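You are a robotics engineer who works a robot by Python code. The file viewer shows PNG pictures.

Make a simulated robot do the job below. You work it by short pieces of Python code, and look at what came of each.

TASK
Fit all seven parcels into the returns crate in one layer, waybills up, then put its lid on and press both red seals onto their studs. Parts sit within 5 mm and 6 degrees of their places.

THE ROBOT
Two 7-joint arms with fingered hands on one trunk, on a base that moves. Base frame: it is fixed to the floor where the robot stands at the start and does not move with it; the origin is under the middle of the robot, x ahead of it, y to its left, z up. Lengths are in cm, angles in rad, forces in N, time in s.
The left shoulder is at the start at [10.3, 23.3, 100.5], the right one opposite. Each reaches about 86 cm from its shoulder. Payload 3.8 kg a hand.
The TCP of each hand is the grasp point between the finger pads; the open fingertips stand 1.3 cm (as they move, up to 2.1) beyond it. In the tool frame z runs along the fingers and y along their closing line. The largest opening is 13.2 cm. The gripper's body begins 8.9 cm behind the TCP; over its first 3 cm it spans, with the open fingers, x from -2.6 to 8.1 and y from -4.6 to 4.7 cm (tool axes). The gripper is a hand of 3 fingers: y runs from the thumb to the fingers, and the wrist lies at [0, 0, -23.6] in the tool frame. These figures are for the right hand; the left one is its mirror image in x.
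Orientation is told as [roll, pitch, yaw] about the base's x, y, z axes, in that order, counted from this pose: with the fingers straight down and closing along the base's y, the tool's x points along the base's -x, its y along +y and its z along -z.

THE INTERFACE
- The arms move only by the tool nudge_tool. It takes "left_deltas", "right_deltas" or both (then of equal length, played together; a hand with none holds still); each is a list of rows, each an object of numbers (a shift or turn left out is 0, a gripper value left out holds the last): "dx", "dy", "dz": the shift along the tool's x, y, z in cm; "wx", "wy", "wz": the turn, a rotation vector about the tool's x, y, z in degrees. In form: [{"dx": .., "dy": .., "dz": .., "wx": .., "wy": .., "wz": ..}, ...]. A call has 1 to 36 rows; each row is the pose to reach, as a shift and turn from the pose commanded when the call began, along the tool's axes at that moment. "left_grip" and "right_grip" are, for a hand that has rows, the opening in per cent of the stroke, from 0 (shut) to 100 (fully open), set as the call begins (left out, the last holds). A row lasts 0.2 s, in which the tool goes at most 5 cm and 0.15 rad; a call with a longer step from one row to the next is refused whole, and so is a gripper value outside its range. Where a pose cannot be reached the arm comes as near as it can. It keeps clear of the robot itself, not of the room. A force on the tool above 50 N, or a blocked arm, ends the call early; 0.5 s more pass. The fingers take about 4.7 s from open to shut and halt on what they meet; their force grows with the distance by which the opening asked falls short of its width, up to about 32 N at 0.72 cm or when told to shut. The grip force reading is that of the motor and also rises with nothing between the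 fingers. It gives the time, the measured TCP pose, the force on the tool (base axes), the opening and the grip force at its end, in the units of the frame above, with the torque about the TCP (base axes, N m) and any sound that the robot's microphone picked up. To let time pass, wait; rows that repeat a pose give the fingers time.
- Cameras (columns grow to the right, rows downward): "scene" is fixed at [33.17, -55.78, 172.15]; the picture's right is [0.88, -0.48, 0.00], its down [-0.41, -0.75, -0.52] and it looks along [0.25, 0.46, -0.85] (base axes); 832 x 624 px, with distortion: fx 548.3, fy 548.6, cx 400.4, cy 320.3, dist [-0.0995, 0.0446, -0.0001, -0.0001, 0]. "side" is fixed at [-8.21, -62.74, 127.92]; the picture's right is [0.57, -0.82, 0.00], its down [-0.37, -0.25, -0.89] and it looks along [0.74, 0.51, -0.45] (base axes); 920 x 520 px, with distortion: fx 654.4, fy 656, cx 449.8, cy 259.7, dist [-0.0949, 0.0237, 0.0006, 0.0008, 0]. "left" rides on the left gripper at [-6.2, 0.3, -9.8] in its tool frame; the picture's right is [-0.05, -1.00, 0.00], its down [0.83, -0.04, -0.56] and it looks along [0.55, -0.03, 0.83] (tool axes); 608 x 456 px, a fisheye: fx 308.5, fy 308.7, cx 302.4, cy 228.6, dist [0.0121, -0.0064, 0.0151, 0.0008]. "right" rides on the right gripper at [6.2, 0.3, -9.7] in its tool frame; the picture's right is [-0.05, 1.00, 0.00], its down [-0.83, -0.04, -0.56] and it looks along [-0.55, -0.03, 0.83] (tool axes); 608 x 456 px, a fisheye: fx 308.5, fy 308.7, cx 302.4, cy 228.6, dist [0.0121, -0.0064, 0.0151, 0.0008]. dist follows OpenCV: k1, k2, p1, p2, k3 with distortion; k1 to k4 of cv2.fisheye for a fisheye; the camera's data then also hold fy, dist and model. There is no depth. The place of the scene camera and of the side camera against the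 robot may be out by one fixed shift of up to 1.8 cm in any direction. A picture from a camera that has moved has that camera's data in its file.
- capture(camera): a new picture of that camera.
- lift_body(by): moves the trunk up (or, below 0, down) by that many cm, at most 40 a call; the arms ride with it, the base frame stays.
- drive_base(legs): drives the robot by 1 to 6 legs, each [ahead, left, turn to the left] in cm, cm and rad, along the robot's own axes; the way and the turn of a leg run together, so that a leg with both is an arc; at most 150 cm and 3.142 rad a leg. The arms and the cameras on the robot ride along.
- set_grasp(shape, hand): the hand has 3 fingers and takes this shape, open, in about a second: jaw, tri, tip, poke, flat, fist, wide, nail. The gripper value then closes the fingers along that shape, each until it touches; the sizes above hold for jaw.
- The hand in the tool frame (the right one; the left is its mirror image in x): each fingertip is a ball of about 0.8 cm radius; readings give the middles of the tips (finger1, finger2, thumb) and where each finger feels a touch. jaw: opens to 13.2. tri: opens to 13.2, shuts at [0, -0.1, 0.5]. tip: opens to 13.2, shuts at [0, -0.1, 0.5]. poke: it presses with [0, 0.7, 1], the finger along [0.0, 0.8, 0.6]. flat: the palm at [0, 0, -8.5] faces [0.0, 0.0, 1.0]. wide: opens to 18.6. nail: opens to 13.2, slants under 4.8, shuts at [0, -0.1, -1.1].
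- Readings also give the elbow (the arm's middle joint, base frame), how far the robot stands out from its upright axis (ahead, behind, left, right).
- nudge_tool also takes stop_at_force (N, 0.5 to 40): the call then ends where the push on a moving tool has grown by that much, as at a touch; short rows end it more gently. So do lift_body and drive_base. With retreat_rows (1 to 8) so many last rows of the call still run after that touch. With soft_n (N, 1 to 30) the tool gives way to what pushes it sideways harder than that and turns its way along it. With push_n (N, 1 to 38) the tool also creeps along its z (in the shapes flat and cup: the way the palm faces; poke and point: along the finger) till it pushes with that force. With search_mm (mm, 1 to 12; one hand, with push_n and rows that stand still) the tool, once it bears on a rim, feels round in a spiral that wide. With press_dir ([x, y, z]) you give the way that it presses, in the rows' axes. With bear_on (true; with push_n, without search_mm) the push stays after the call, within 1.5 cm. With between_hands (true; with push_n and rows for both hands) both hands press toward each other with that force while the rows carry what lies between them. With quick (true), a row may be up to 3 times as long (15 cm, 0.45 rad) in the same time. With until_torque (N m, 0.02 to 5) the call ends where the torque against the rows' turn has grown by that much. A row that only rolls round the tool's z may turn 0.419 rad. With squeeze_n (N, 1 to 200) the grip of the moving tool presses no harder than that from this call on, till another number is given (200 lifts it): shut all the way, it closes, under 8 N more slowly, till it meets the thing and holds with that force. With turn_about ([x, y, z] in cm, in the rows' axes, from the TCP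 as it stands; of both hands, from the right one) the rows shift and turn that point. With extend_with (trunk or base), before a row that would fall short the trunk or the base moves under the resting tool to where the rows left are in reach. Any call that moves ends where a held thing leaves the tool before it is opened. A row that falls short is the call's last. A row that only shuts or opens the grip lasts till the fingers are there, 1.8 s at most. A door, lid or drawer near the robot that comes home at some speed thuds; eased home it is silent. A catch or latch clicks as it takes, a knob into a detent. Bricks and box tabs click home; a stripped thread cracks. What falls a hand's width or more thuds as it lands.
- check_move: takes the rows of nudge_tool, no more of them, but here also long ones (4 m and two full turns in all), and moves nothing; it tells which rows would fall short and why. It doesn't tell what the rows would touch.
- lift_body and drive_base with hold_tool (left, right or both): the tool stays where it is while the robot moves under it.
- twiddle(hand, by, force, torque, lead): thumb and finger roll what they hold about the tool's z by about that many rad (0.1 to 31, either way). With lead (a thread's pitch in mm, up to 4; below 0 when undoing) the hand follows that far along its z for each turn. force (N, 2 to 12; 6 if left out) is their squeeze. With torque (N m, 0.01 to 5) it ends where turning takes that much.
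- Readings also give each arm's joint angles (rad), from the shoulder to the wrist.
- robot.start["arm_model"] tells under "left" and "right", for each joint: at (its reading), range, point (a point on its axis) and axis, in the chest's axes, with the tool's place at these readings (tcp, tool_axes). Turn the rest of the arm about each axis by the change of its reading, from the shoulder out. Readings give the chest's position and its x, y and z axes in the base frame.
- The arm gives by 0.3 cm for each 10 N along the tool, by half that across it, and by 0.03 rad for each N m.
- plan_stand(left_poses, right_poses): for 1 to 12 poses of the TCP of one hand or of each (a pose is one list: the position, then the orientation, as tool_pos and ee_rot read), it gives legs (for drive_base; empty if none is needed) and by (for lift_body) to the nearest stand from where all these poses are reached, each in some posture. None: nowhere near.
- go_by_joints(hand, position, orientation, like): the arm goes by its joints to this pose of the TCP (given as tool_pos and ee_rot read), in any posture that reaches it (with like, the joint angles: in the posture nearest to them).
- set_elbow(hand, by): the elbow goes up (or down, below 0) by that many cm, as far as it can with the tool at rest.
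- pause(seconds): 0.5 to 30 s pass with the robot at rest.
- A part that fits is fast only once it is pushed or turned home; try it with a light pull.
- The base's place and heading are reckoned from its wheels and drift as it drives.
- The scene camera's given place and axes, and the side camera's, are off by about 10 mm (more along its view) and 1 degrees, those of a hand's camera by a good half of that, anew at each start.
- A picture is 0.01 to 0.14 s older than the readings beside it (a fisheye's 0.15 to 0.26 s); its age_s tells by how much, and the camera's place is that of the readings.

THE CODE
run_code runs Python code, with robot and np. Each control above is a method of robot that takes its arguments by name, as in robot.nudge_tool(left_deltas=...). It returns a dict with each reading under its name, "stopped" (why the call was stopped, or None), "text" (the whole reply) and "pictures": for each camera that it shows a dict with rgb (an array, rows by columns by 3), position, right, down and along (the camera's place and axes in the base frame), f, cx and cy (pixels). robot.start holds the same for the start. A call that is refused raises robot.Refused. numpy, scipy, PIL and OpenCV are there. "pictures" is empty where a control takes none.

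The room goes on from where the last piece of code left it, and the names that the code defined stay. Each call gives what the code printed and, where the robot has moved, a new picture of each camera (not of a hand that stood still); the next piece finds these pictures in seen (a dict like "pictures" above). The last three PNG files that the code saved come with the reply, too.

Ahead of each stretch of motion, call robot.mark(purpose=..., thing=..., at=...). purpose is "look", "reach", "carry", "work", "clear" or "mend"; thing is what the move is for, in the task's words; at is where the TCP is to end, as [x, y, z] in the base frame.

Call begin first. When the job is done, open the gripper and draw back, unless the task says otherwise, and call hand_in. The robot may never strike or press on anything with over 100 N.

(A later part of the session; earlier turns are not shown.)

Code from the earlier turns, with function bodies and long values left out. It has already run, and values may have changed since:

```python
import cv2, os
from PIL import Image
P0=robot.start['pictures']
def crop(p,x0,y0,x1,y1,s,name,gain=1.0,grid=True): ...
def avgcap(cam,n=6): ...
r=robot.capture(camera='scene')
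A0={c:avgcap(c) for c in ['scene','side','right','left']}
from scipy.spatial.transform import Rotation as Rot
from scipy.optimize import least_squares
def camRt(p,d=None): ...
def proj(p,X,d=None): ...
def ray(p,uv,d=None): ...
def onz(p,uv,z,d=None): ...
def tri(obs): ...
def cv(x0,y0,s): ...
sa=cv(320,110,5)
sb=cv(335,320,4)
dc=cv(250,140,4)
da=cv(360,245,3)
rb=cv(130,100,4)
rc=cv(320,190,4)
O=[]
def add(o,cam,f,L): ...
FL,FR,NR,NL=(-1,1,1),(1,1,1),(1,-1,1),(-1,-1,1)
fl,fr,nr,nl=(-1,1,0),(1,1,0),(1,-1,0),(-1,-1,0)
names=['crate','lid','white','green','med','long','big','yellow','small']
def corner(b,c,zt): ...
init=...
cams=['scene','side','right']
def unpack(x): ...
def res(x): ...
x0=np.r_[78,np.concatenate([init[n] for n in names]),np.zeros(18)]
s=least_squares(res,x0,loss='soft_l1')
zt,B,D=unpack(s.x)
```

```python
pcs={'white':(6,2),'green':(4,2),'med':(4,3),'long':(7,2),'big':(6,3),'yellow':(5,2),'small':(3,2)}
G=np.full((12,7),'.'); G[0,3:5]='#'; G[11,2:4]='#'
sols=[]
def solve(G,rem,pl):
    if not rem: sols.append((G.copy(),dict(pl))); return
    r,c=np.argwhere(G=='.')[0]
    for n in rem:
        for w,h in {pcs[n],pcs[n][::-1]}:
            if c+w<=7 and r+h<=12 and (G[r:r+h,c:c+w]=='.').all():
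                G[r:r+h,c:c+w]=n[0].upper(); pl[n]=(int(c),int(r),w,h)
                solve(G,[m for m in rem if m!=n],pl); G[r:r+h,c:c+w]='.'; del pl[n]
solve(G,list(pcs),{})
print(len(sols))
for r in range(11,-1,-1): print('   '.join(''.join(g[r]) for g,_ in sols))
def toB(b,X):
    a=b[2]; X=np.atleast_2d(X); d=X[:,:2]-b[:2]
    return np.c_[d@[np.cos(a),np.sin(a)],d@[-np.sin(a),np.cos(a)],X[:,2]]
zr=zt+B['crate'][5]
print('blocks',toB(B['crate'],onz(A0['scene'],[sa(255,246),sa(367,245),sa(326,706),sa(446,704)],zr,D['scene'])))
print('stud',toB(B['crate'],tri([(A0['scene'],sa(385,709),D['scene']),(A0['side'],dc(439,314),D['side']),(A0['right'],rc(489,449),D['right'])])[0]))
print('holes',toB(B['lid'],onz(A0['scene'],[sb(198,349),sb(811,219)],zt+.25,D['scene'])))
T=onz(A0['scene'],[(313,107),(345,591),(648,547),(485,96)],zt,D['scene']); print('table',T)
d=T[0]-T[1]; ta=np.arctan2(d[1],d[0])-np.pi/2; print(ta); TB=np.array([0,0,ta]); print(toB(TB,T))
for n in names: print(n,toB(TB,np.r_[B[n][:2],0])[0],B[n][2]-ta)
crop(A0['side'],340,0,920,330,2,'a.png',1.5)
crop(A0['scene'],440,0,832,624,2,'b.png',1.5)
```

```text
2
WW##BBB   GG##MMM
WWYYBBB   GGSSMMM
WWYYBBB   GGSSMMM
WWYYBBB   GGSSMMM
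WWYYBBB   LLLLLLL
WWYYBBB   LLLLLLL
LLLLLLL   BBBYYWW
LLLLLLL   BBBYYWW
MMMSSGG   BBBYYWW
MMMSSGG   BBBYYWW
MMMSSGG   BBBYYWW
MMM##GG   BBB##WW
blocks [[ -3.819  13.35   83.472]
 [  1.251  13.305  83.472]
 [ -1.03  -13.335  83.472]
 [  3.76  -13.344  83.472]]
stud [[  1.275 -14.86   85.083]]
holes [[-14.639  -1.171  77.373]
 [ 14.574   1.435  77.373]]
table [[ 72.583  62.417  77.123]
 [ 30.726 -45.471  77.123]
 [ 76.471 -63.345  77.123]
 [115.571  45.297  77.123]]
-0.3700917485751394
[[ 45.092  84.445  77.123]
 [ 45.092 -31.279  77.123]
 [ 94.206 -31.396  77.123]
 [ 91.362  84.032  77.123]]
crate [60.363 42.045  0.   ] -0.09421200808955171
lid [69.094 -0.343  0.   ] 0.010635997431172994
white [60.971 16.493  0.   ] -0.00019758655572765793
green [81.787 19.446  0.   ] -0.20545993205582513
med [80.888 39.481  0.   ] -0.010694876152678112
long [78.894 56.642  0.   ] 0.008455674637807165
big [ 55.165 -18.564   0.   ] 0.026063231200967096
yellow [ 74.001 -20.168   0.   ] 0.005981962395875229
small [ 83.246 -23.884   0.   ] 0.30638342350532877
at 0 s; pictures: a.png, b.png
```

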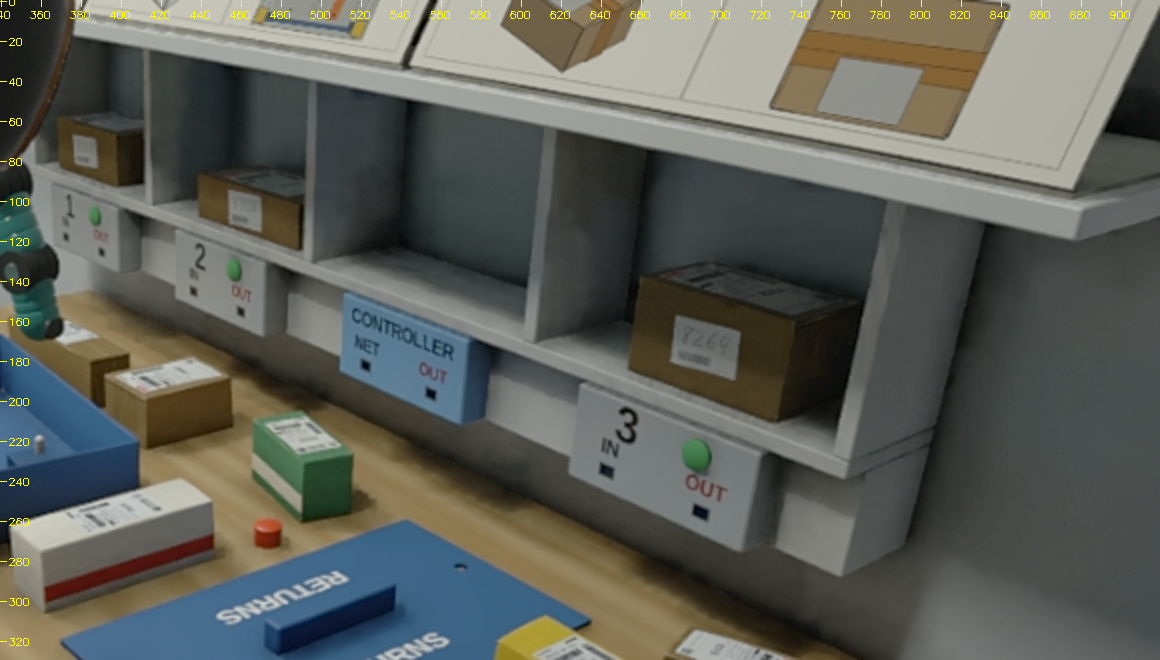

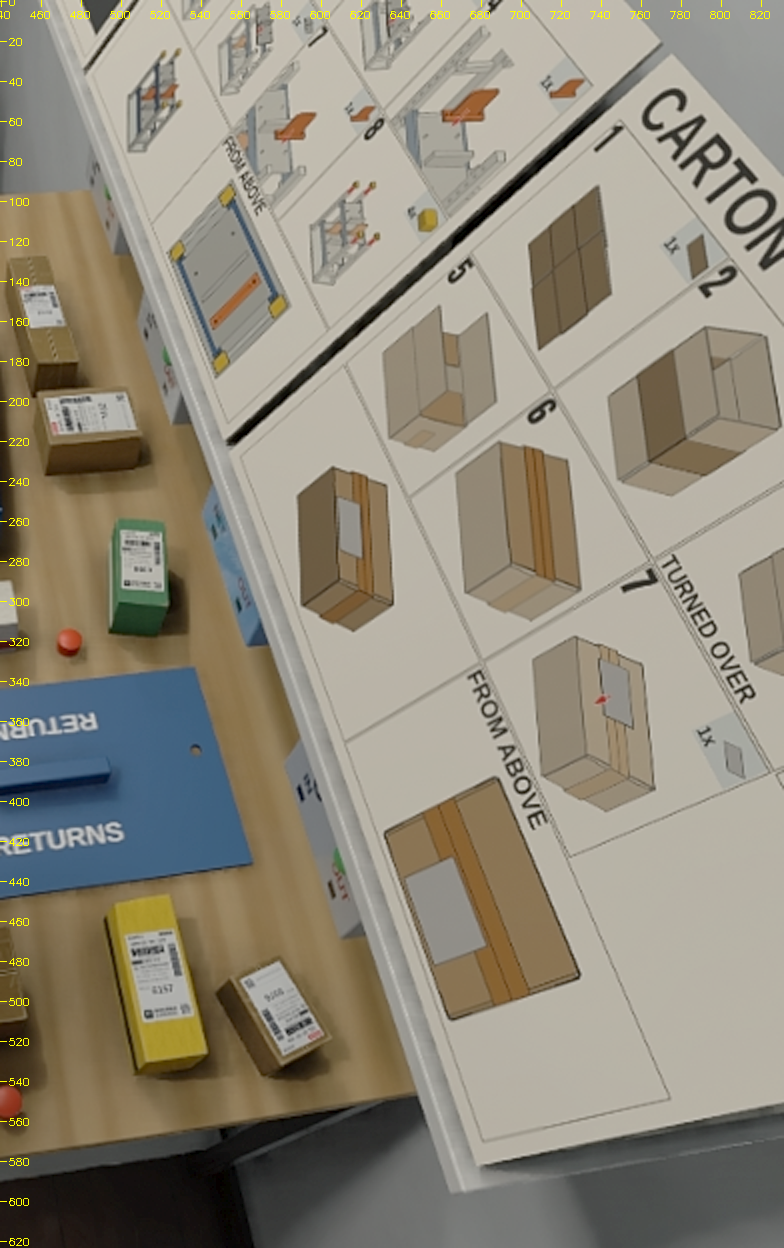

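```python
d2=cv(340,0,2); s2=cv(440,0,2)
for nm,a,b in [('board corner top',(462,1186),(1080,210)),('poster corner',(478,1165),(1073,189)),('poster2',(226,443),(410,66)),('box3 bl',(286,760),(569,471)),('box3 br',(343,937),(745,551)),('ctrl br',(248,645),(463,424)),('box2 br',(175,424),(264,336))]:
    X,e=tri([(A0['scene'],s2(*a),D['scene']),(A0['side'],d2(*b),D['side'])]); print(nm,toB(TB,X)[0],e)
X,e=tri([(A0['scene'],sa(773,1047),D['scene']),(A0['side'],dc(895,490),D['side']),(A0['right'],rb(864,846),D['right'])]); print('seal1',X,toB(TB,X),e)
X,e=tri([(A0['scene'],sb(433,921),D['scene']),(A0['side'],da(731,565),D['side']),(A0['right'],rb(92,433),D['right'])]); print('seal2',X,toB(TB,X),e)
for a,b in [((392,262),(337,195)),((396,295),(357,210)),((641,265),(534,141))]:
    X,e=tri([(A0['scene'],sb(*a),D['scene']),(A0['side'],da(*b),D['side'])]); print('handle',toB(B['lid'],X),e)
# feet / knees
print('foot',onz(A0['scene'],[(256,548),(250,520),(226,462)],1,D['scene']))
AM=robot.start['arm_model']
R0=np.diag([-1.,1,-1])
def Rof(e): return Rot.from_euler('xyz',e).as_matrix()@R0
def eof(R): return Rot.from_matrix(R@R0.T).as_euler('xyz')
def rodr(a,t):
    K=np.array([[0,-a[2],a[1]],[a[2],0,-a[0]],[-a[1],a[0],0]]); return np.eye(3)+np.sin(t)*K+(1-np.cos(t))*K@K
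AMn={h:{k:np.array(v,float) for k,v in AM[h].items()} for h in AM}
for h in AMn: AMn[h]['axis']/=np.linalg.norm(AMn[h]['axis'],axis=1)[:,None]
def fk(h,q,ch):
    m=AMn[h]; R=ch[1].copy(); t=ch[0].copy(); P=[];Ax=[]
    for i in range(7):
        P.append(R@m['point'][i]+t); Ax.append(R@m['axis'][i])
        Ri=rodr(m['axis'][i],q[i]-m['at'][i]); t=t+R@(m['point'][i]-Ri@m['point'][i]); R=R@Ri
    return R@m['tcp']+t,R@m['tool_axes'].T,np.array(P),np.array(Ax)
def chest(r): return np.array(r['chest position'],float),np.array(r['chest axes'],float).T
ch=chest(robot.start)
for h in AM:
    p,R,P,_=fk(h,robot.start[h+'_joint angles'],ch); print(p,eof(R)); print(P)
def pose(n,z,yaw): return [float(B[n][0]),float(B[n][1]),z,0,0,yaw]
cr=B['crate']
def cpos(u,v):
    a=cr[2]; return cr[:2]+u*np.array([np.cos(a),np.sin(a)])+v*np.array([-np.sin(a),np.cos(a)])
r=robot.plan_stand(left_poses=[pose('long',83,ta+1.57),pose('med',83,ta),pose('green',83,ta+1.37),pose('white',83,ta)],right_poses=[pose('big',83,ta),pose('yellow',83,ta+1.57),pose('small',83,ta+.3),[*cpos(-1.3,9),85,0,0,ta],pose('lid',81,ta)])
print(r)
```

```text
board corner top [ 77.426 -39.088 115.116] [0.08, 0.08]
poster corner [ 78.152 -38.329 115.799] [0.04, 0.04]
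poster2 [ 78.224   5.295 115.671] [0.32, 0.32]
box3 bl [87.701 -5.015 87.034] [0.03, 0.03]
box3 br [ 87.877 -20.296  86.939] [0.11, 0.11]
ctrl br [87.718  6.349 86.923] [0.11, 0.11]
box2 br [87.715 33.068 86.804] [0.03, 0.03]
seal1 [ 73.869 -13.821  78.545] [[73.867 13.833 78.545]] [0.1, 0.05, 0.15]
seal2 [ 46.856 -47.452  78.527] [[ 60.848 -27.292  78.527]] [0.03, 0.09, 0.11]
handle [[-5.587  0.818 79.754]] [0.04, 0.04]
handle [[-5.674 -0.81  79.782]] [0.04, 0.04]
handle [[ 5.461 -0.798 79.766]] [0.01, 0.01]
foot [[ 10.315 -14.478   1.   ]
 [ 11.659  -6.164   1.   ]
 [ 11.313  14.025   1.   ]]
[ 43.407   7.711 100.126] [-0.001  0.     0.003]
[[  7.379  17.46   98.463]
 [ 10.398  23.33  100.475]
 [ 18.658  27.457 103.355]
 [ 38.718  34.565 111.434]
 [ 42.008  26.431 116.164]
 [ 43.405   7.725 123.764]
 [ 43.404   7.728 118.261]]
[ 30.485 -21.291 111.391] [ 0.    -0.001  0.   ]
[[  7.379 -17.32   98.463]
 [  8.834 -24.06   98.153]
 [  8.834 -29.859 105.883]
 [ 10.811 -41.636 125.27 ]
 [ 17.427 -35.999 130.169]
 [ 30.451 -21.295 135.025]
 [ 30.453 -21.294 129.522]]
{'stopped': None, 'text': 'legs: None\nby: None', 'legs': None, 'by': None, 'pictures': {}}
at 0 s; pictures: scene, side
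```

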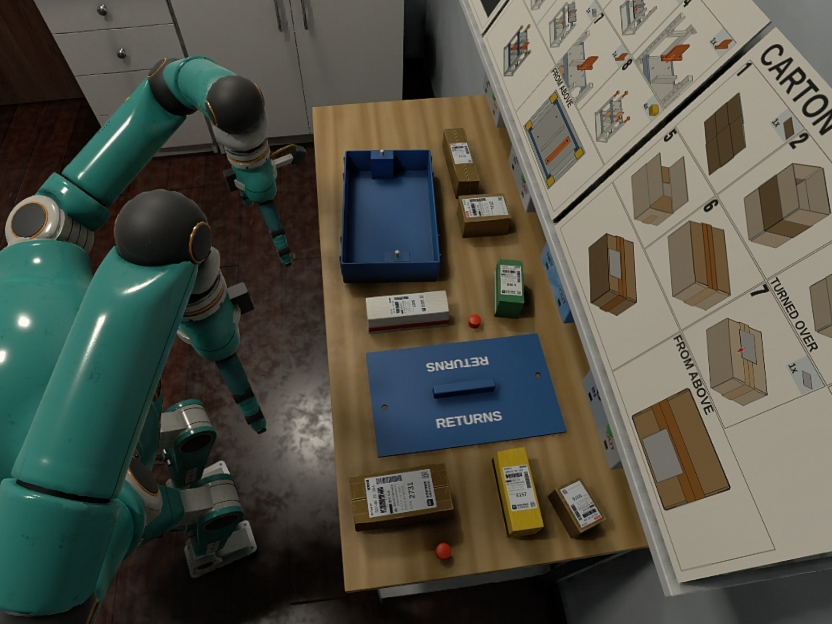

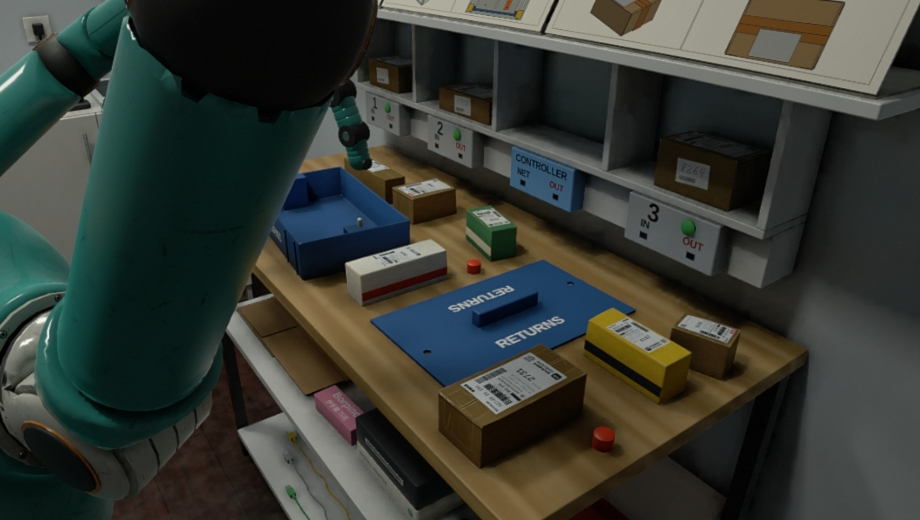

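```python
def over(p,pts,x0,y0,x1,y1,s,name,d=None,gain=1.5,lines=[]):
    crop(p,x0,y0,x1,y1,s,name,gain); c=np.array(Image.open(name))
    f=lambda uv:(int(round((uv[0]-x0+.5)*s*16-8)),int(round((uv[1]-y0+.5)*s*16-8)))
    if len(pts):
        for uv in proj(p,np.array(pts),d): cv2.circle(c,f(uv),40,(255,0,255),-1,cv2.LINE_AA,4)
    for a,b in lines:
        uv=proj(p,np.linspace(a,b,12),d)
        for i in range(11): cv2.line(c,f(uv[i]),f(uv[i+1]),(255,0,255),1,cv2.LINE_AA,4)
    Image.fromarray(c).save(name)
pts=[]
for h in AM:
    p,R,P,_=fk(h,robot.start[h+'_joint angles'],ch); p=np.array(robot.start[h+'_tool_pos'])
    pts+=list(P)+[p,A0[h]['position']]+[p+R@np.array(t) for t in robot.start[h+'_fingertips']]
over(A0['scene'],pts,0,30,330,450,3,'a.png',D['scene'])
over(A0['right'],pts[:12],500,220,608,420,5,'b.png',D['right'])
over(A0['side'],pts[:12],300,50,420,190,6,'c.png',D['side'])
X,e=tri([(A0['scene'],(299,155),D['scene']),(A0['right'],(580,373),D['right'])]); print(X-robot.start['left_tool_pos'],e)
```

```text
[ 8.26   1.21  11.396] [0.09, 0.09]
at 0 s; pictures: a.png, b.png, c.png
```

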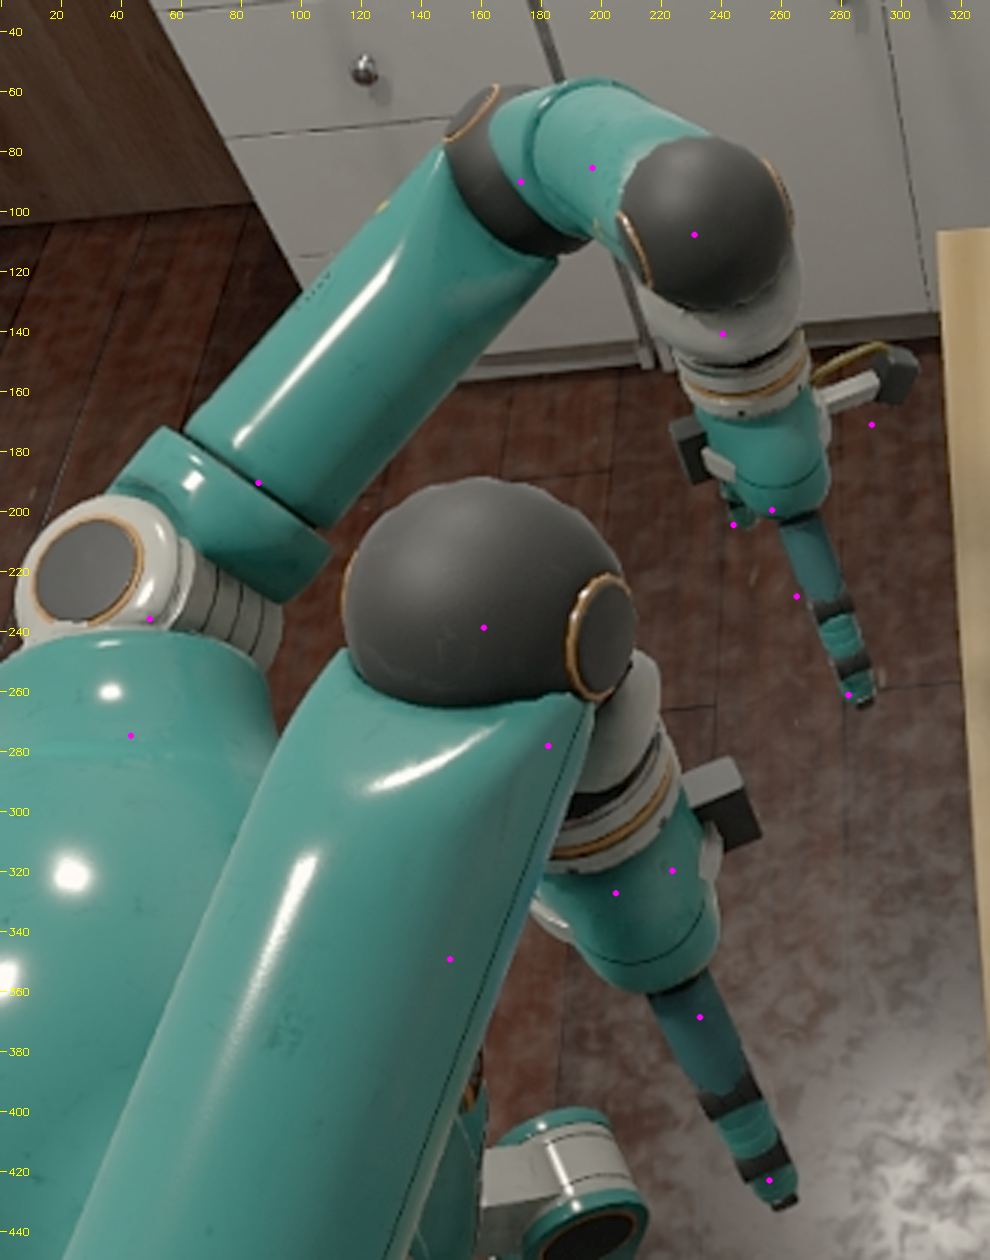

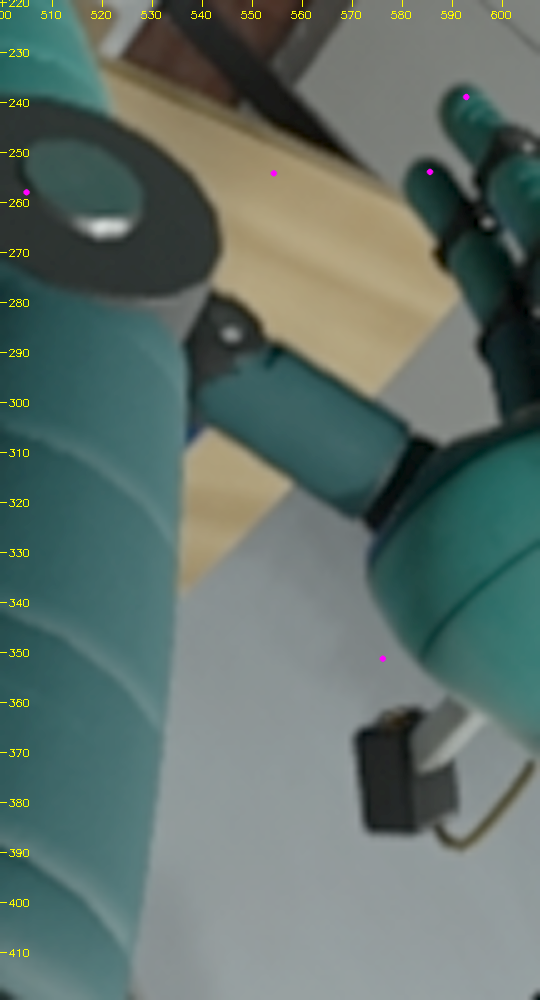

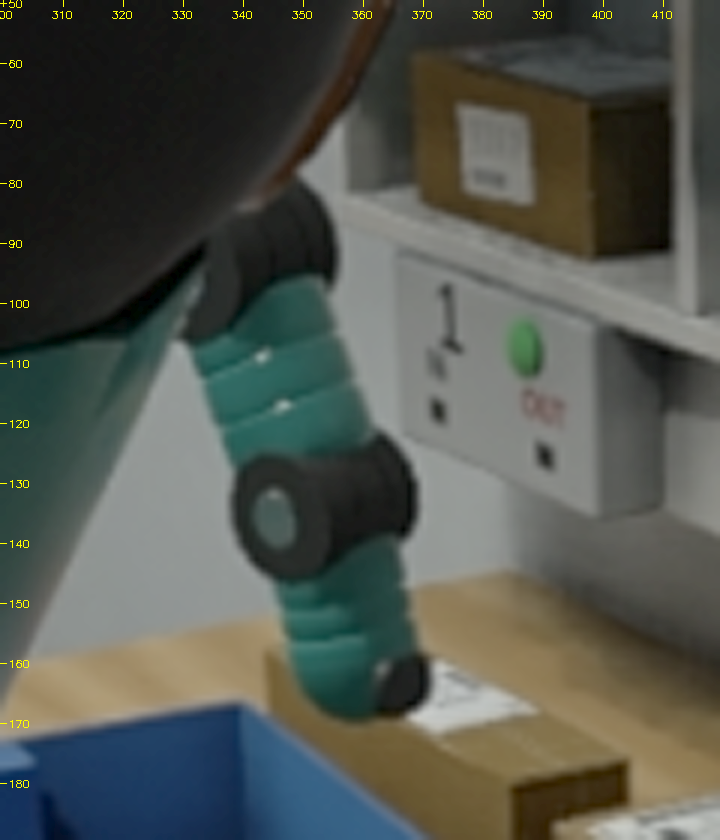

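```python
print('beam',toB(TB,onz(A0['side'],[d2(840,574),d2(905,541),d2(775,543),d2(745,551)],86.9,D['side'])))
print('rack foot',onz(A0['right'],[(78,128)],0,D['right']))
def Rz(a): return rodr(np.array([0,0,1.]),a)
RT=Rz(ta); rad=np.radians
def ori(psi,pitch=0,roll=0):
    # table frame; camera side at psi; pitch>0: wrist leans to the camera side; roll>0: wrist leans to the two-finger side
    return Rz(rad(psi))@rodr(np.array([0,1.,0]),rad(pitch))@rodr(np.array([1.,0,0]),-rad(roll))@R0
def ik(h,p,R,q0,ch,it=60):
    q=np.array(q0,float); lo,hi=AMn[h]['range'].T
    for i in range(it):
        pp,RR,P,Ax=fk(h,q,ch)
        e=np.r_[p-pp,20*Rot.from_matrix(R@RR.T).as_rotvec()]
        if np.linalg.norm(e)<0.01: break
        J=np.r_[np.cross(Ax,pp-P).T,20*Ax.T]
        dq=J.T@np.linalg.solve(J@J.T+np.eye(6)*1.0,e)
        blk=((q>=hi-1e-6)&(dq>0))|((q<=lo+1e-6)&(dq<0))
        if blk.any():
            J[:,blk]=0; dq=J.T@np.linalg.solve(J@J.T+np.eye(6)*1.0,e)
        q=np.clip(q+dq*min(1,0.4/np.abs(dq).max()),lo,hi)
    return q,np.linalg.norm(e)
def manifold(h,p,R,q0,ch):
    q,e=ik(h,p,R,q0,ch,200)
    if e>0.05: return []
    out=[q]; lo,hi=AMn[h]['range'].T
    for sg in (1,-1):
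        qq=q.copy(); prev=None
        for i in range(60):
            pp,RR,P,Ax=fk(h,qq,ch); J=np.r_[np.cross(Ax,pp-P).T,20*Ax.T]; n=np.linalg.svd(J)[2][-1]
            if prev is None: n=n*sg*np.sign(n[2]+1e-9)
            elif n@prev<0: n=-n
            prev=n; q2=qq+0.1*n
            if (q2<lo-.01).any() or (q2>hi+.01).any(): break
            qq,e=ik(h,p,R,q2,ch)
            if e>0.05: break
            out.append(qq)
    return out
K={'Lpick':([78.9,56.6,81],ori(90,-22,0)),'Lpre':([77.5,55,88],ori(90,-22,12)),'Lplace':([60.6,44.7,81],ori(-5,-22,0)),'Lhov':([60.6,44.7,90],ori(-5,-22,0)),
'Ypick':([74,-20,81],ori(90)),'Yhov':([62,35,90],ori(85)),'Spick':([83.2,-23.9,81],ori(107,0,15)),'Spick2':([83.2,-23.9,82],ori(197,20,0)),'Shov':([60,51.3,90],ori(85,0,15)),
'Bpick':([55.2,-18.6,83],ori(1)),'Bpre':([55.2,-18.6,92],ori(1)),'Bhov':([54.4,34.6,92],ori(85)),'Wpick':([61,16.5,83],ori(0)),'Wpre':([61,16.5,92],ori(0)),'Whov':([66,33.5,92],ori(85)),
'Gpick':([81.8,19.4,83],ori(168,20)),'Ghov':([54.8,53.2,92],ori(175,20)),'Mpick':([80.9,39.5,83],ori(180,20)),'Mhov':([66.6,52,92],ori(85,20)),
'lid':([69,-.3,80],ori(0)),'lidhov':([60.4,42,90],ori(85)),'s1':([74,14,79],ori(90)),'s2':([61,-27,79],ori(45)),'stud1':([60.4,57,88],ori(90)),'stud2':([60.3,27,88],ori(90))}
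chl=(ch[0]-[.12,.07,0],ch[1])
def chT(u,v,h,dz=0): return (Rz(h)@chl[0]+[u,v,dz],Rz(h)@chl[1])
def study(u,v,h,dz=0):
    c=chT(u,v,h,dz); lo,hi=AMn['left']['range'].T
    for k,(p,R) in K.items():
        M=manifold('left',np.array(p,float),R,robot.start['left_joint angles'],c)
        if not M: print(k,'NO'); continue
        mg=[np.minimum(q-lo,hi-q).min() for q in M]; ez=[fk('left',q,c)[2][3][2] for q in M]; b=int(np.argmax(mg))
        print(k,'margin %.2f'%mg[b],M[b].round(2),'elbow z %.0f..%.0f best %.0f'%(min(ez),max(ez),ez[b]))
study(16,-6,rad(-30))
```

```text
beam [[ 90.495 -25.938  86.9  ]
 [ 98.609 -25.951  86.9  ]
 [ 90.733 -20.846  86.9  ]
 [ 88.008 -20.351  86.9  ]]
rack foot [[  42.572 -125.52    -0.   ]]
Lpick margin 0.44 [ 1.28  2.12 -1.55  1.01 -1.12  1.12 -0.24] elbow z 100..113 best 110
Lpre margin 0.16 [ 1.6   2.41 -1.57  1.32 -1.34  1.1  -0.15] elbow z 97..120 best 114
Lplace margin 0.48 [-0.62  0.69  1.48  2.   -1.62  1.53 -1.68] elbow z 83..108 best 93
Lhov NO
Ypick margin 0.62 [ 2.33  1.11 -1.69  1.6  -1.28  1.39  1.45] elbow z 93..120 best 109
Yhov NO
Spick margin 0.62 [ 2.35  0.89 -1.78  1.26 -1.46  1.38  1.66] elbow z 92..117 best 109
Spick2 margin 0.02 [ 2.35  0.9  -1.74  1.32 -1.57  1.43 -2.98] elbow z 104..113 best 109
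Shov NO
Bpick margin 0.33 [ 2.1   1.05 -1.18  2.18 -1.38  1.63  0.58] elbow z 94..123 best 104
Bpre margin 0.43 [ 2.53  1.13 -1.43  2.08 -1.09  1.55  0.46] elbow z 103..123 best 115
Bhov NO
Wpick margin 0.06 [ 1.65  2.51 -1.19  2.46 -1.16  1.25 -0.67] elbow z 96..118 best 115
Wpre margin 0.17 [ 2.31  2.39 -1.29  2.34 -1.08  1.83 -0.52] elbow z 102..116 best 107
Whov margin 0.00 [ 2.44  2.56 -1.47  1.89 -1.39  2.    0.31] elbow z 103..104 best 103
Gpick NO
Ghov NO
Mpick margin 0.02 [ 0.38  2.55 -1.2   1.58 -2.81 -0.64 -2.46] elbow z 122..122 best 122
Mhov margin 0.18 [ 1.09  2.21 -1.95  0.59  0.02  1.83 -1.03] elbow z 108..113 best 113
lid margin 0.35 [ 1.35  1.64 -0.6   2.16 -1.44  1.63 -0.13] elbow z 91..113 best 102
lidhov NO
s1 margin 0.49 [ 1.66  2.08 -1.25  2.03 -1.31  1.3   0.9 ] elbow z 104..122 best 110
s2 margin 0.64 [ 2.31  0.89 -1.59  1.78 -1.35  1.37  1.1 ] elbow z 91..123 best 108
stud1 NO
stud2 NO
at 0 s; pictures: none, as the robot has not moved
```

```python
K.update({'Gpick':([81.8,19.4,83],ori(-12,-25)),'Ghov':([54.8,53.2,92],ori(-5,-25)),'Mpick':([80.9,39.5,83],ori(0,-25)),'Mhov':([66.6,52,92],ori(85,-25))}); del K['Spick2']
seeds=[robot.start['left_joint angles'],[1.3,2.1,-1.5,1.2,-1.1,1.1,0],[0.5,1.8,-0.3,1.8,-1.4,1.6,0],[0,1.3,.5,1.8,-1.5,1.6,-1]]
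def chT(u,v,h,dz=0,pitch=0.575):
    return (Rz(h)@np.array([5.6*pitch/.575,0,99.55])+[u,v,dz],Rz(h)@rodr(np.array([0,1.,0]),pitch))
def study(u,v,h,dz=0,pitch=.575,verbose=True):
    c=chT(u,v,h,dz,pitch); lo,hi=AMn['left']['range'].T; out={}
    for k,(p,R) in K.items():
        for sd in seeds:
            M=manifold('left',np.array(p,float),R,sd,c)
            if M: break
        if not M: out[k]=-1; continue
        mg=[np.minimum(q-lo,hi-q).min() for q in M]; ez=[fk('left',q,c)[2][3][2] for q in M]; b=int(np.argmax(mg)); out[k]=round(float(mg[b]),2)
        if verbose: print(k,'margin %.2f'%mg[b],M[b].round(2),'elbow z %.0f..%.0f best %.0f'%(min(ez),max(ez),ez[b]))
    print(u,v,h,dz,pitch,out)
study(16,-3,rad(-25),12)
study(20,-3,rad(-25),12,.2,False)
# ask plan_stand about the same poses
def Tpose(p,R): return [*map(float,RT@np.array(p,float)),*map(float,eof(RT@R))]
ks=['Lpick','Lhov','Spick','Shov','Bpick','Bhov','Wpick','Whov','Ghov','lidhov','stud1','Mpick']
print(robot.plan_stand(left_poses=[Tpose(*K[k]) for k in ks])['text'])
```

```text
Lpick margin 0.82 [ 0.03  1.75 -0.02  1.07 -1.56  1.16  0.07] elbow z 96..118 best 114
Lpre margin 0.36 [ 1.39  2.21 -1.58  1.5  -1.44  0.81  0.18] elbow z 108..128 best 124
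Lplace margin 0.43 [-0.69  0.81  1.    2.09 -1.8   1.06 -1.51] elbow z 84..119 best 107
Lhov margin 0.39 [-0.74  0.82  1.29  2.13 -1.63  1.27 -1.51] elbow z 91..121 best 109
Ypick margin 0.79 [ 2.15  0.8  -1.72  1.36 -1.38  1.22  1.42] elbow z 94..124 best 114
Yhov margin 0.02 [ 1.65  2.54 -1.56  2.18 -1.25  1.1   0.31] elbow z 120..131 best 126
Spick margin 0.77 [ 2.16  0.55 -1.79  0.91 -1.5   1.24  1.59] elbow z 98..118 best 112
Shov margin 0.01 [ 0.16  2.55 -1.56  1.87  0.99  0.81 -1.91] elbow z 129..135 best 133
Bpick margin 0.51 [ 2.41  0.76 -1.91  2.   -1.43  1.02  0.52] elbow z 96..133 best 122
Bpre margin 0.50 [ 2.21  0.86 -1.38  2.01 -1.42  1.49  0.51] elbow z 104..136 best 117
Bhov margin 0.16 [-0.92  1.05  1.42  2.35 -1.43  1.53  0.47] elbow z 104..122 best 116
Wpick margin 0.11 [ 0.29  2.46 -0.36  2.41 -1.33  0.53 -0.38] elbow z 115..133 best 132
Wpre margin 0.08 [ 0.87  2.46 -0.58  2.43 -1.06  0.89 -0.6 ] elbow z 113..135 best 133
Whov margin 0.13 [ 1.84  2.43 -1.55  2.08 -1.28  1.28  0.38] elbow z 108..134 best 123
Gpick margin 0.55 [ 0.34  2.   -0.25  1.96 -1.8   0.67 -0.61] elbow z 118..130 best 121
Ghov margin 0.52 [-0.61  0.62  1.47  1.94 -1.58  1.49 -1.88] elbow z 93..120 best 104
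Mpick margin 0.39 [ 1.39  2.17 -1.59  1.75 -1.32  0.43 -1.21] elbow z 106..128 best 123
Mhov margin 0.10 [ 1.48  2.46 -1.56  1.88 -1.57  1.09  0.25] elbow z 113..135 best 127
lid margin 0.48 [ 1.45  1.33 -0.97  2.03 -1.74  1.49 -0.08] elbow z 93..126 best 107
lidhov margin 0.41 [-0.74  1.13  1.27  2.   -1.53  1.6   0.23] elbow z 103..121 best 113
s1 margin 0.59 [ 0.9   1.57 -0.51  1.92 -1.68  1.38  1.06] elbow z 92..122 best 109
s2 margin 0.78 [ 2.18  0.58 -1.73  1.51 -1.46  1.18  1.03] elbow z 92..125 best 114
stud1 margin 0.20 [ 0.45  2.37 -1.57  1.5   0.19  0.83 -1.13] elbow z 116..130 best 130
stud2 margin 0.12 [ 1.83  2.45 -1.62  2.39 -1.43  1.16  0.77] elbow z 111..134 best 123
16 -3 -0.4363323129985824 12 0.575 {'Lpick': 0.82, 'Lpre': 0.36, 'Lplace': 0.43, 'Lhov': 0.39, 'Ypick': 0.79, 'Yhov': 0.02, 'Spick': 0.77, 'Shov': 0.01, 'Bpick': 0.51, 'Bpre': 0.5, 'Bhov': 0.16, 'Wpick': 0.11, 'Wpre': 0.08, 'Whov': 0.13, 'Gpick': 0.55, 'Ghov': 0.52, 'Mpick': 0.39, 'Mhov': 0.1, 'lid': 0.48, 'lidhov': 0.41, 's1': 0.59, 's2': 0.78, 'stud1': 0.2, 'stud2': 0.12}
20 -3 -0.4363323129985824 12 0.2 {'Lpick': 0.83, 'Lpre': 0.46, 'Lplace': 0.37, 'Lhov': 0.32, 'Ypick': 0.82, 'Yhov': 0.15, 'Spick': 0.76, 'Shov': 0.03, 'Bpick': 0.58, 'Bpre': 0.56, 'Bhov': 0.11, 'Wpick': 0.09, 'Wpre': 0.08, 'Whov': 0.26, 'Gpick': 0.52, 'Ghov': 0.34, 'Mpick': 0.51, 'Mhov': 0.21, 'lid': 0.5, 'lidhov': 0.06, 's1': 0.57, 's2': 0.81, 'stud1': 0.23, 'stud2': 0.1}
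legs: [[15.0, 0.0, 0.0], [0.0, 0.0, -1.047]]
by: -10.0
at 0 s; pictures: scene, side
```

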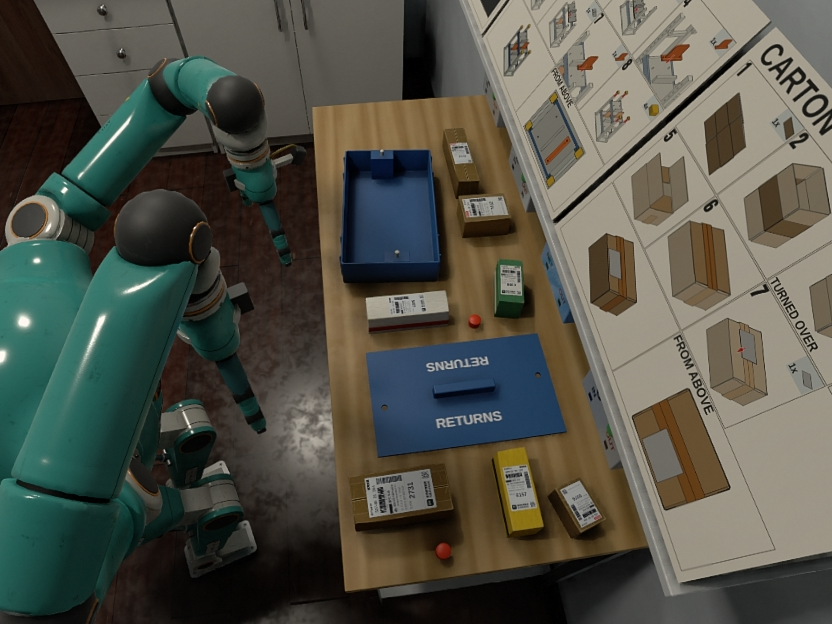

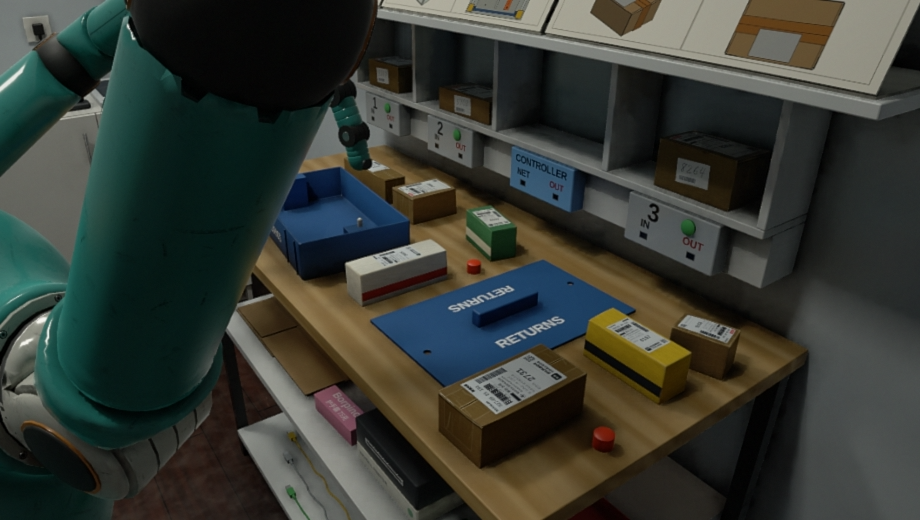

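```python
def rows_from(p0,Rc,poses):
    out=[]
    for p,R in poses:
        d=Rc.T@(np.array(p,float)-p0); w=np.degrees(Rot.from_matrix(Rc.T@R).as_rotvec())
        out.append(dict(zip(['dx','dy','dz','wx','wy','wz'],[float(v) for v in np.r_[d,w]])))
    return out
pl0=np.array(robot.start['left_tool_pos']); Rl0=Rof(robot.start['left_ee_rot'])
import time
for z in (80,):
  for dist in (32,42,52):
    for angs in (range(-30,-91,-10),range(-10,101,10)):
        t0=time.time()
        ps=[([10.3+dist*np.cos(rad(a)),23.3+dist*np.sin(rad(a)),z],ori(a+40)) for a in angs]
        r=robot.check_move(left_deltas=rows_from(pl0,Rl0,ps)); print(z,dist,list(angs),r['text'],round(time.time()-t0,1))
print(r.keys())
```

```text
80 32 [-30, -40, -50, -60, -70, -80, -90] left hand would fall short: row 6, 7 (row 6: the arm would meet the robot's body; short by 2.8 cm and 0.087 rad; no clear posture reaches the last pose from here; it does with the base -7.1 cm ahead and 7.1 to the left; with extend_with the robot looks for a place from which the rows are in reach)
left fingertips at the last pose, as now bent (base frame): [[16.8, -4.8, 79.5], [15.2, -3.0, 79.5], [4.6, -13.5, 79.6]] 0.6
80 32 [-10, 0, 10, 20, 30, 40, 50, 60, 70, 80, 90, 100] left hand would fall short: row 9, 10, 11, 12 (row 9: joint 2 at its end (1 is at the shoulder); short by 5.4 cm and 0.157 rad; another posture of the arm reaches the last pose; with extend_with the robot looks for a place from which the rows are in reach)
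left fingertips at the last pose, as now bent (base frame): [[-0.9, 50.0, 79.5], [0.9, 48.4, 79.5], [9.6, 60.6, 79.6]] 0.6
80 42 [-30, -40, -50, -60, -70, -80, -90] left hand would fall short: row 7 (row 7: the arm would meet the other arm; short by 6.7 cm and 0.157 rad; the last pose is in reach with the trunk moved by 15.0 cm; with extend_with the robot looks for a place from which the rows are in reach)
left fingertips at the last pose, as now bent (base frame): [[16.8, -14.8, 79.5], [15.2, -13.0, 79.5], [4.6, -23.5, 79.6]] 0.7
80 42 [-10, 0, 10, 20, 30, 40, 50, 60, 70, 80, 90, 100] left hand would fall short: row 10, 11, 12 (row 10: joint 2 at its end (1 is at the shoulder); short by 4.9 cm and 0.122 rad; another posture of the arm reaches the last pose; with extend_with the robot looks for a place from which the rows are in reach)
left fingertips at the last pose, as now bent (base frame): [[-2.6, 59.8, 79.5], [-0.8, 58.3, 79.5], [7.9, 70.5, 79.6]] 0.6
80 52 [-30, -40, -50, -60, -70, -80, -90] left hand would fall short: row 7 (row 7: the arm would meet the other arm; short by 8.3 cm and 0.157 rad; no clear posture reaches the last pose from here; it does with the base -10.0 cm ahead and 0.0 to the left; it does with the tool turned by [0.052, 0.524, 0.0] rad about the base axes; with extend_with the robot looks for a place from which the rows are in reach)
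left fingertips at the last pose, as now bent (base frame): [[16.8, -24.8, 79.5], [15.2, -23.0, 79.5], [4.6, -33.5, 79.6]] 0.7
80 52 [-10, 0, 10, 20, 30, 40, 50, 60, 70, 80, 90, 100] every row is in reach
left fingertips at the last pose, as now bent (base frame): [[-4.4, 69.7, 79.4], [-2.5, 68.1, 79.5], [6.1, 80.3, 79.6]] 0.2
dict_keys(['stopped', 'text', 'every row is in reach', 'left fingertips at the last pose, as now bent (base frame)', 'pictures'])
at 0 s; pictures: scene, side
```

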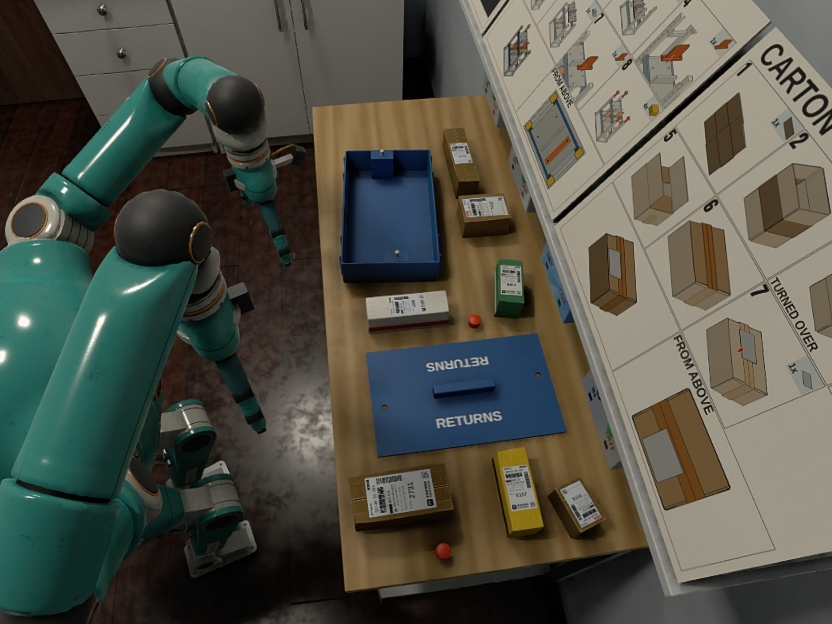

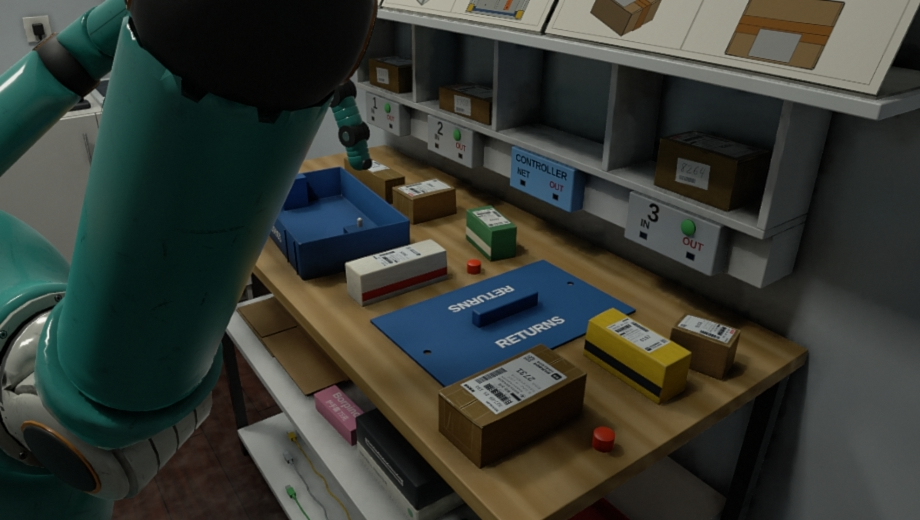

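```python
K.update({'Lplace':([60.6,44.7,81],ori(175,-22,0)),'Lhov':([60.6,44.7,89],ori(175,-22,0)),'Ghov':([54.8,53.2,91],ori(175,-25)),'Gmid':([68,35,91],ori(80,-25)),'Gpre':([79,19.4,91],ori(-12,-25)),'Mpre':([79,39.5,91],ori(0,-25)),'Ypre':([71,-20,89],ori(90)),'Spre':([78,-22,88],ori(107,0,15)),'mid':([66,10,90],ori(90))})
seq=['Lpre','Lpick','Lpre','Lhov','Lplace','Lhov','mid','Ypre','Ypick','mid','Yhov','Spre','Spick','Spre','mid','Shov','Wpre','Wpick','Whov','mid','Bpre','Bpick','mid','Bhov','Gpre','Gpick','Gmid','Ghov','Gmid','Mpick','Mhov','lid','lidhov','stud1','s2','stud2']
def tryst(su,sv,h,dz):
    h=rad(h); body=np.array([su,sv,dz])-Rz(h)@[10.3,23.3,0]
    ps=[(Rz(-h)@(np.array(K[k][0])-body),Rz(-h)@K[k][1]) for k in seq]
    out=[]
    for a,b in ((0,12),(11,24),(23,36)):
        try:
            r=robot.check_move(left_deltas=rows_from(pl0,Rl0,ps[a:b])); t=r['text'].split('\n')[0]
        except robot.Refused as e: t=str(e)
        if 'every' not in t:
            import re
            m=re.search(r'row ([\d, ]+) \((.*?);',t); out.append(([seq[a+int(i)-1] for i in m.group(1).split(',')],m.group(2)) if m else t)
    print(su,sv,round(np.degrees(h)),dz,body.round(1),out)
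for dz in (0,8,15):
    for su,sv,h in ((36,9,0),(36,9,-10),(36,13,5)): tryst(su,sv,h,dz)
```

```text
36 9 0 0 [ 25.7 -14.3   0. ] ['row 13 goes too far']
36 9 -10 0 [ 21.8 -12.2   0. ] [(['Lhov', 'Lplace', 'Lhov', 'mid'], 'row 4: joint 1, 7 at its end (1 is at the shoulder)'), (['Shov', 'Wpre', 'Bhov'], 'row 5: joint 2 at its end (1 is at the shoulder)'), 'row 13 goes too far']
36 13 5 0 [ 27.8 -11.1   0. ] ['row 13 goes too far']
36 9 0 8 [ 25.7 -14.3   8. ] ['row 13 goes too far']
36 9 -10 8 [ 21.8 -12.2   8. ] [(['Lhov', 'Lplace', 'Lhov', 'mid'], 'row 4: joint 1, 7 at its end (1 is at the shoulder)'), (['Shov', 'Wpre', 'Bhov'], 'row 5: joint 2 at its end (1 is at the shoulder)'), 'row 13 goes too far']
36 13 5 8 [ 27.8 -11.1   8. ] ['row 13 goes too far']
36 9 0 15 [ 25.7 -14.3  15. ] ['row 13 goes too far']
36 9 -10 15 [ 21.8 -12.2  15. ] [(['Lhov', 'Lplace', 'Lhov', 'mid'], 'row 4: joint 3, 7 at its end (1 is at the shoulder)'), (['Bhov'], 'row 13: joint 2 at its end (1 is at the shoulder)'), 'row 13 goes too far']
36 13 5 15 [ 27.8 -11.1  15. ] ['row 13 goes too far']
at 0 s; pictures: scene, side
```

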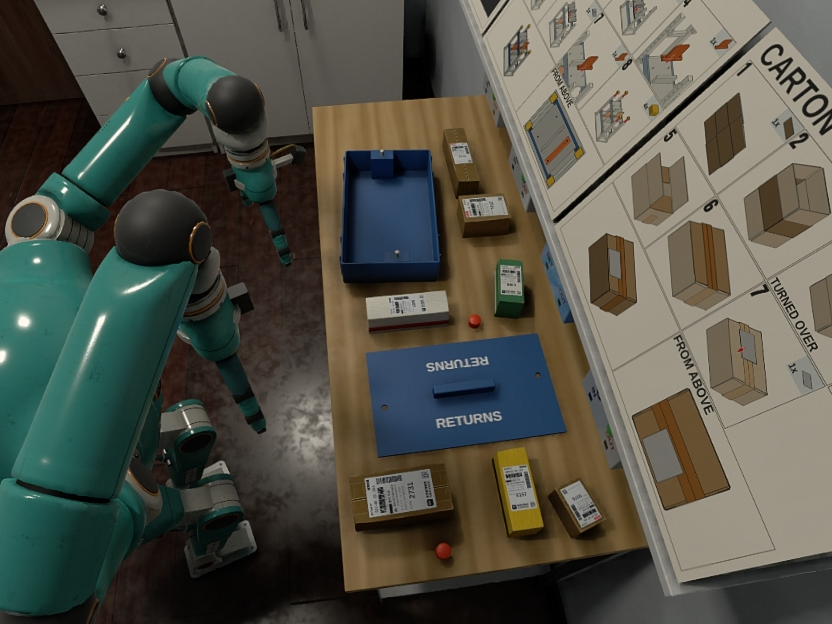

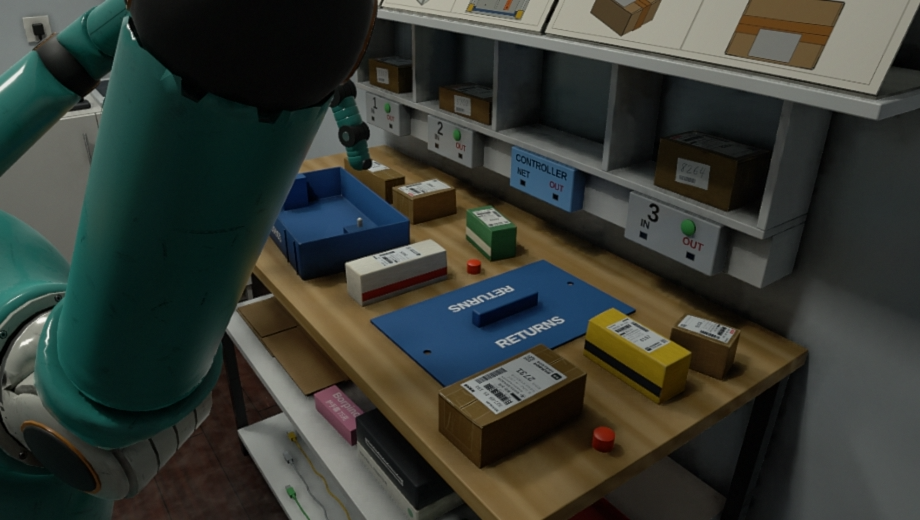

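```python
K.pop('mid',None)
for dz,pt in ((0,.575),(9,.575),(9,.35)):
    study(26,-12,rad(3),dz,pt,False)
print(tri([(A0['scene'],(205,492),D['scene']),(A0['left'],(367,210),None)]))
print(tri([(A0['scene'],(188,425),D['scene']),(A0['left'],(285,205),None)]))
crop(A0['scene'],60,370,320,624,4,'a.png',1.8)
crop(A0['left'],180,130,500,456,3,'b.png',1.8)
```

```text
26 -12 0.05235987755982989 0 0.575 {'Lpick': 0.67, 'Lpre': 0.65, 'Lplace': 0.24, 'Lhov': 0.29, 'Ypick': 0.56, 'Yhov': 0.4, 'Spick': 0.55, 'Shov': 0.21, 'Bpick': 0.45, 'Bpre': 0.41, 'Bhov': 0.22, 'Wpick': 0.12, 'Wpre': 0.21, 'Whov': 0.41, 'Gpick': 0.53, 'Ghov': 0.27, 'Mpick': 0.8, 'Mhov': 0.45, 'lid': 0.42, 'lidhov': 0.35, 's1': 0.54, 's2': 0.57, 'stud1': 0.44, 'stud2': 0.28, 'Gmid': 0.19, 'Gpre': 0.49, 'Mpre': 0.64, 'Ypre': 0.44, 'Spre': 0.44}
26 -12 0.05235987755982989 9 0.575 {'Lpick': 0.81, 'Lpre': 0.78, 'Lplace': 0.52, 'Lhov': 0.27, 'Ypick': 0.71, 'Yhov': 0.41, 'Spick': 0.58, 'Shov': 0.22, 'Bpick': 0.43, 'Bpre': 0.45, 'Bhov': 0.19, 'Wpick': 0.09, 'Wpre': 0.12, 'Whov': 0.53, 'Gpick': 0.54, 'Ghov': 0.42, 'Mpick': 0.85, 'Mhov': 0.52, 'lid': 0.43, 'lidhov': 0.36, 's1': 0.55, 's2': 0.6, 'stud1': 0.48, 'stud2': 0.21, 'Gmid': 0.34, 'Gpre': 0.43, 'Mpre': 0.8, 'Ypre': 0.6, 'Spre': 0.57}
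26 -12 0.05235987755982989 9 0.35 {'Lpick': 0.82, 'Lpre': 0.89, 'Lplace': 0.55, 'Lhov': 0.37, 'Ypick': 0.73, 'Yhov': 0.51, 'Spick': 0.48, 'Shov': 0.36, 'Bpick': 0.49, 'Bpre': 0.5, 'Bhov': 0.27, 'Wpick': 0.17, 'Wpre': 0.18, 'Whov': 0.58, 'Gpick': 0.63, 'Ghov': 0.26, 'Mpick': 0.93, 'Mhov': 0.59, 'lid': 0.53, 'lidhov': 0.5, 's1': 0.66, 's2': 0.55, 'stud1': 0.61, 'stud2': 0.3, 'Gmid': 0.43, 'Gpre': 0.51, 'Mpre': 0.85, 'Ypre': 0.71, 'Spre': 0.67}
(array([11.678, -9.46 , 45.251]), [1.26, 1.26])
(array([11.499, 10.177, 42.2  ]), [0.02, 0.02])
at 0 s; pictures: a.png, b.png
```

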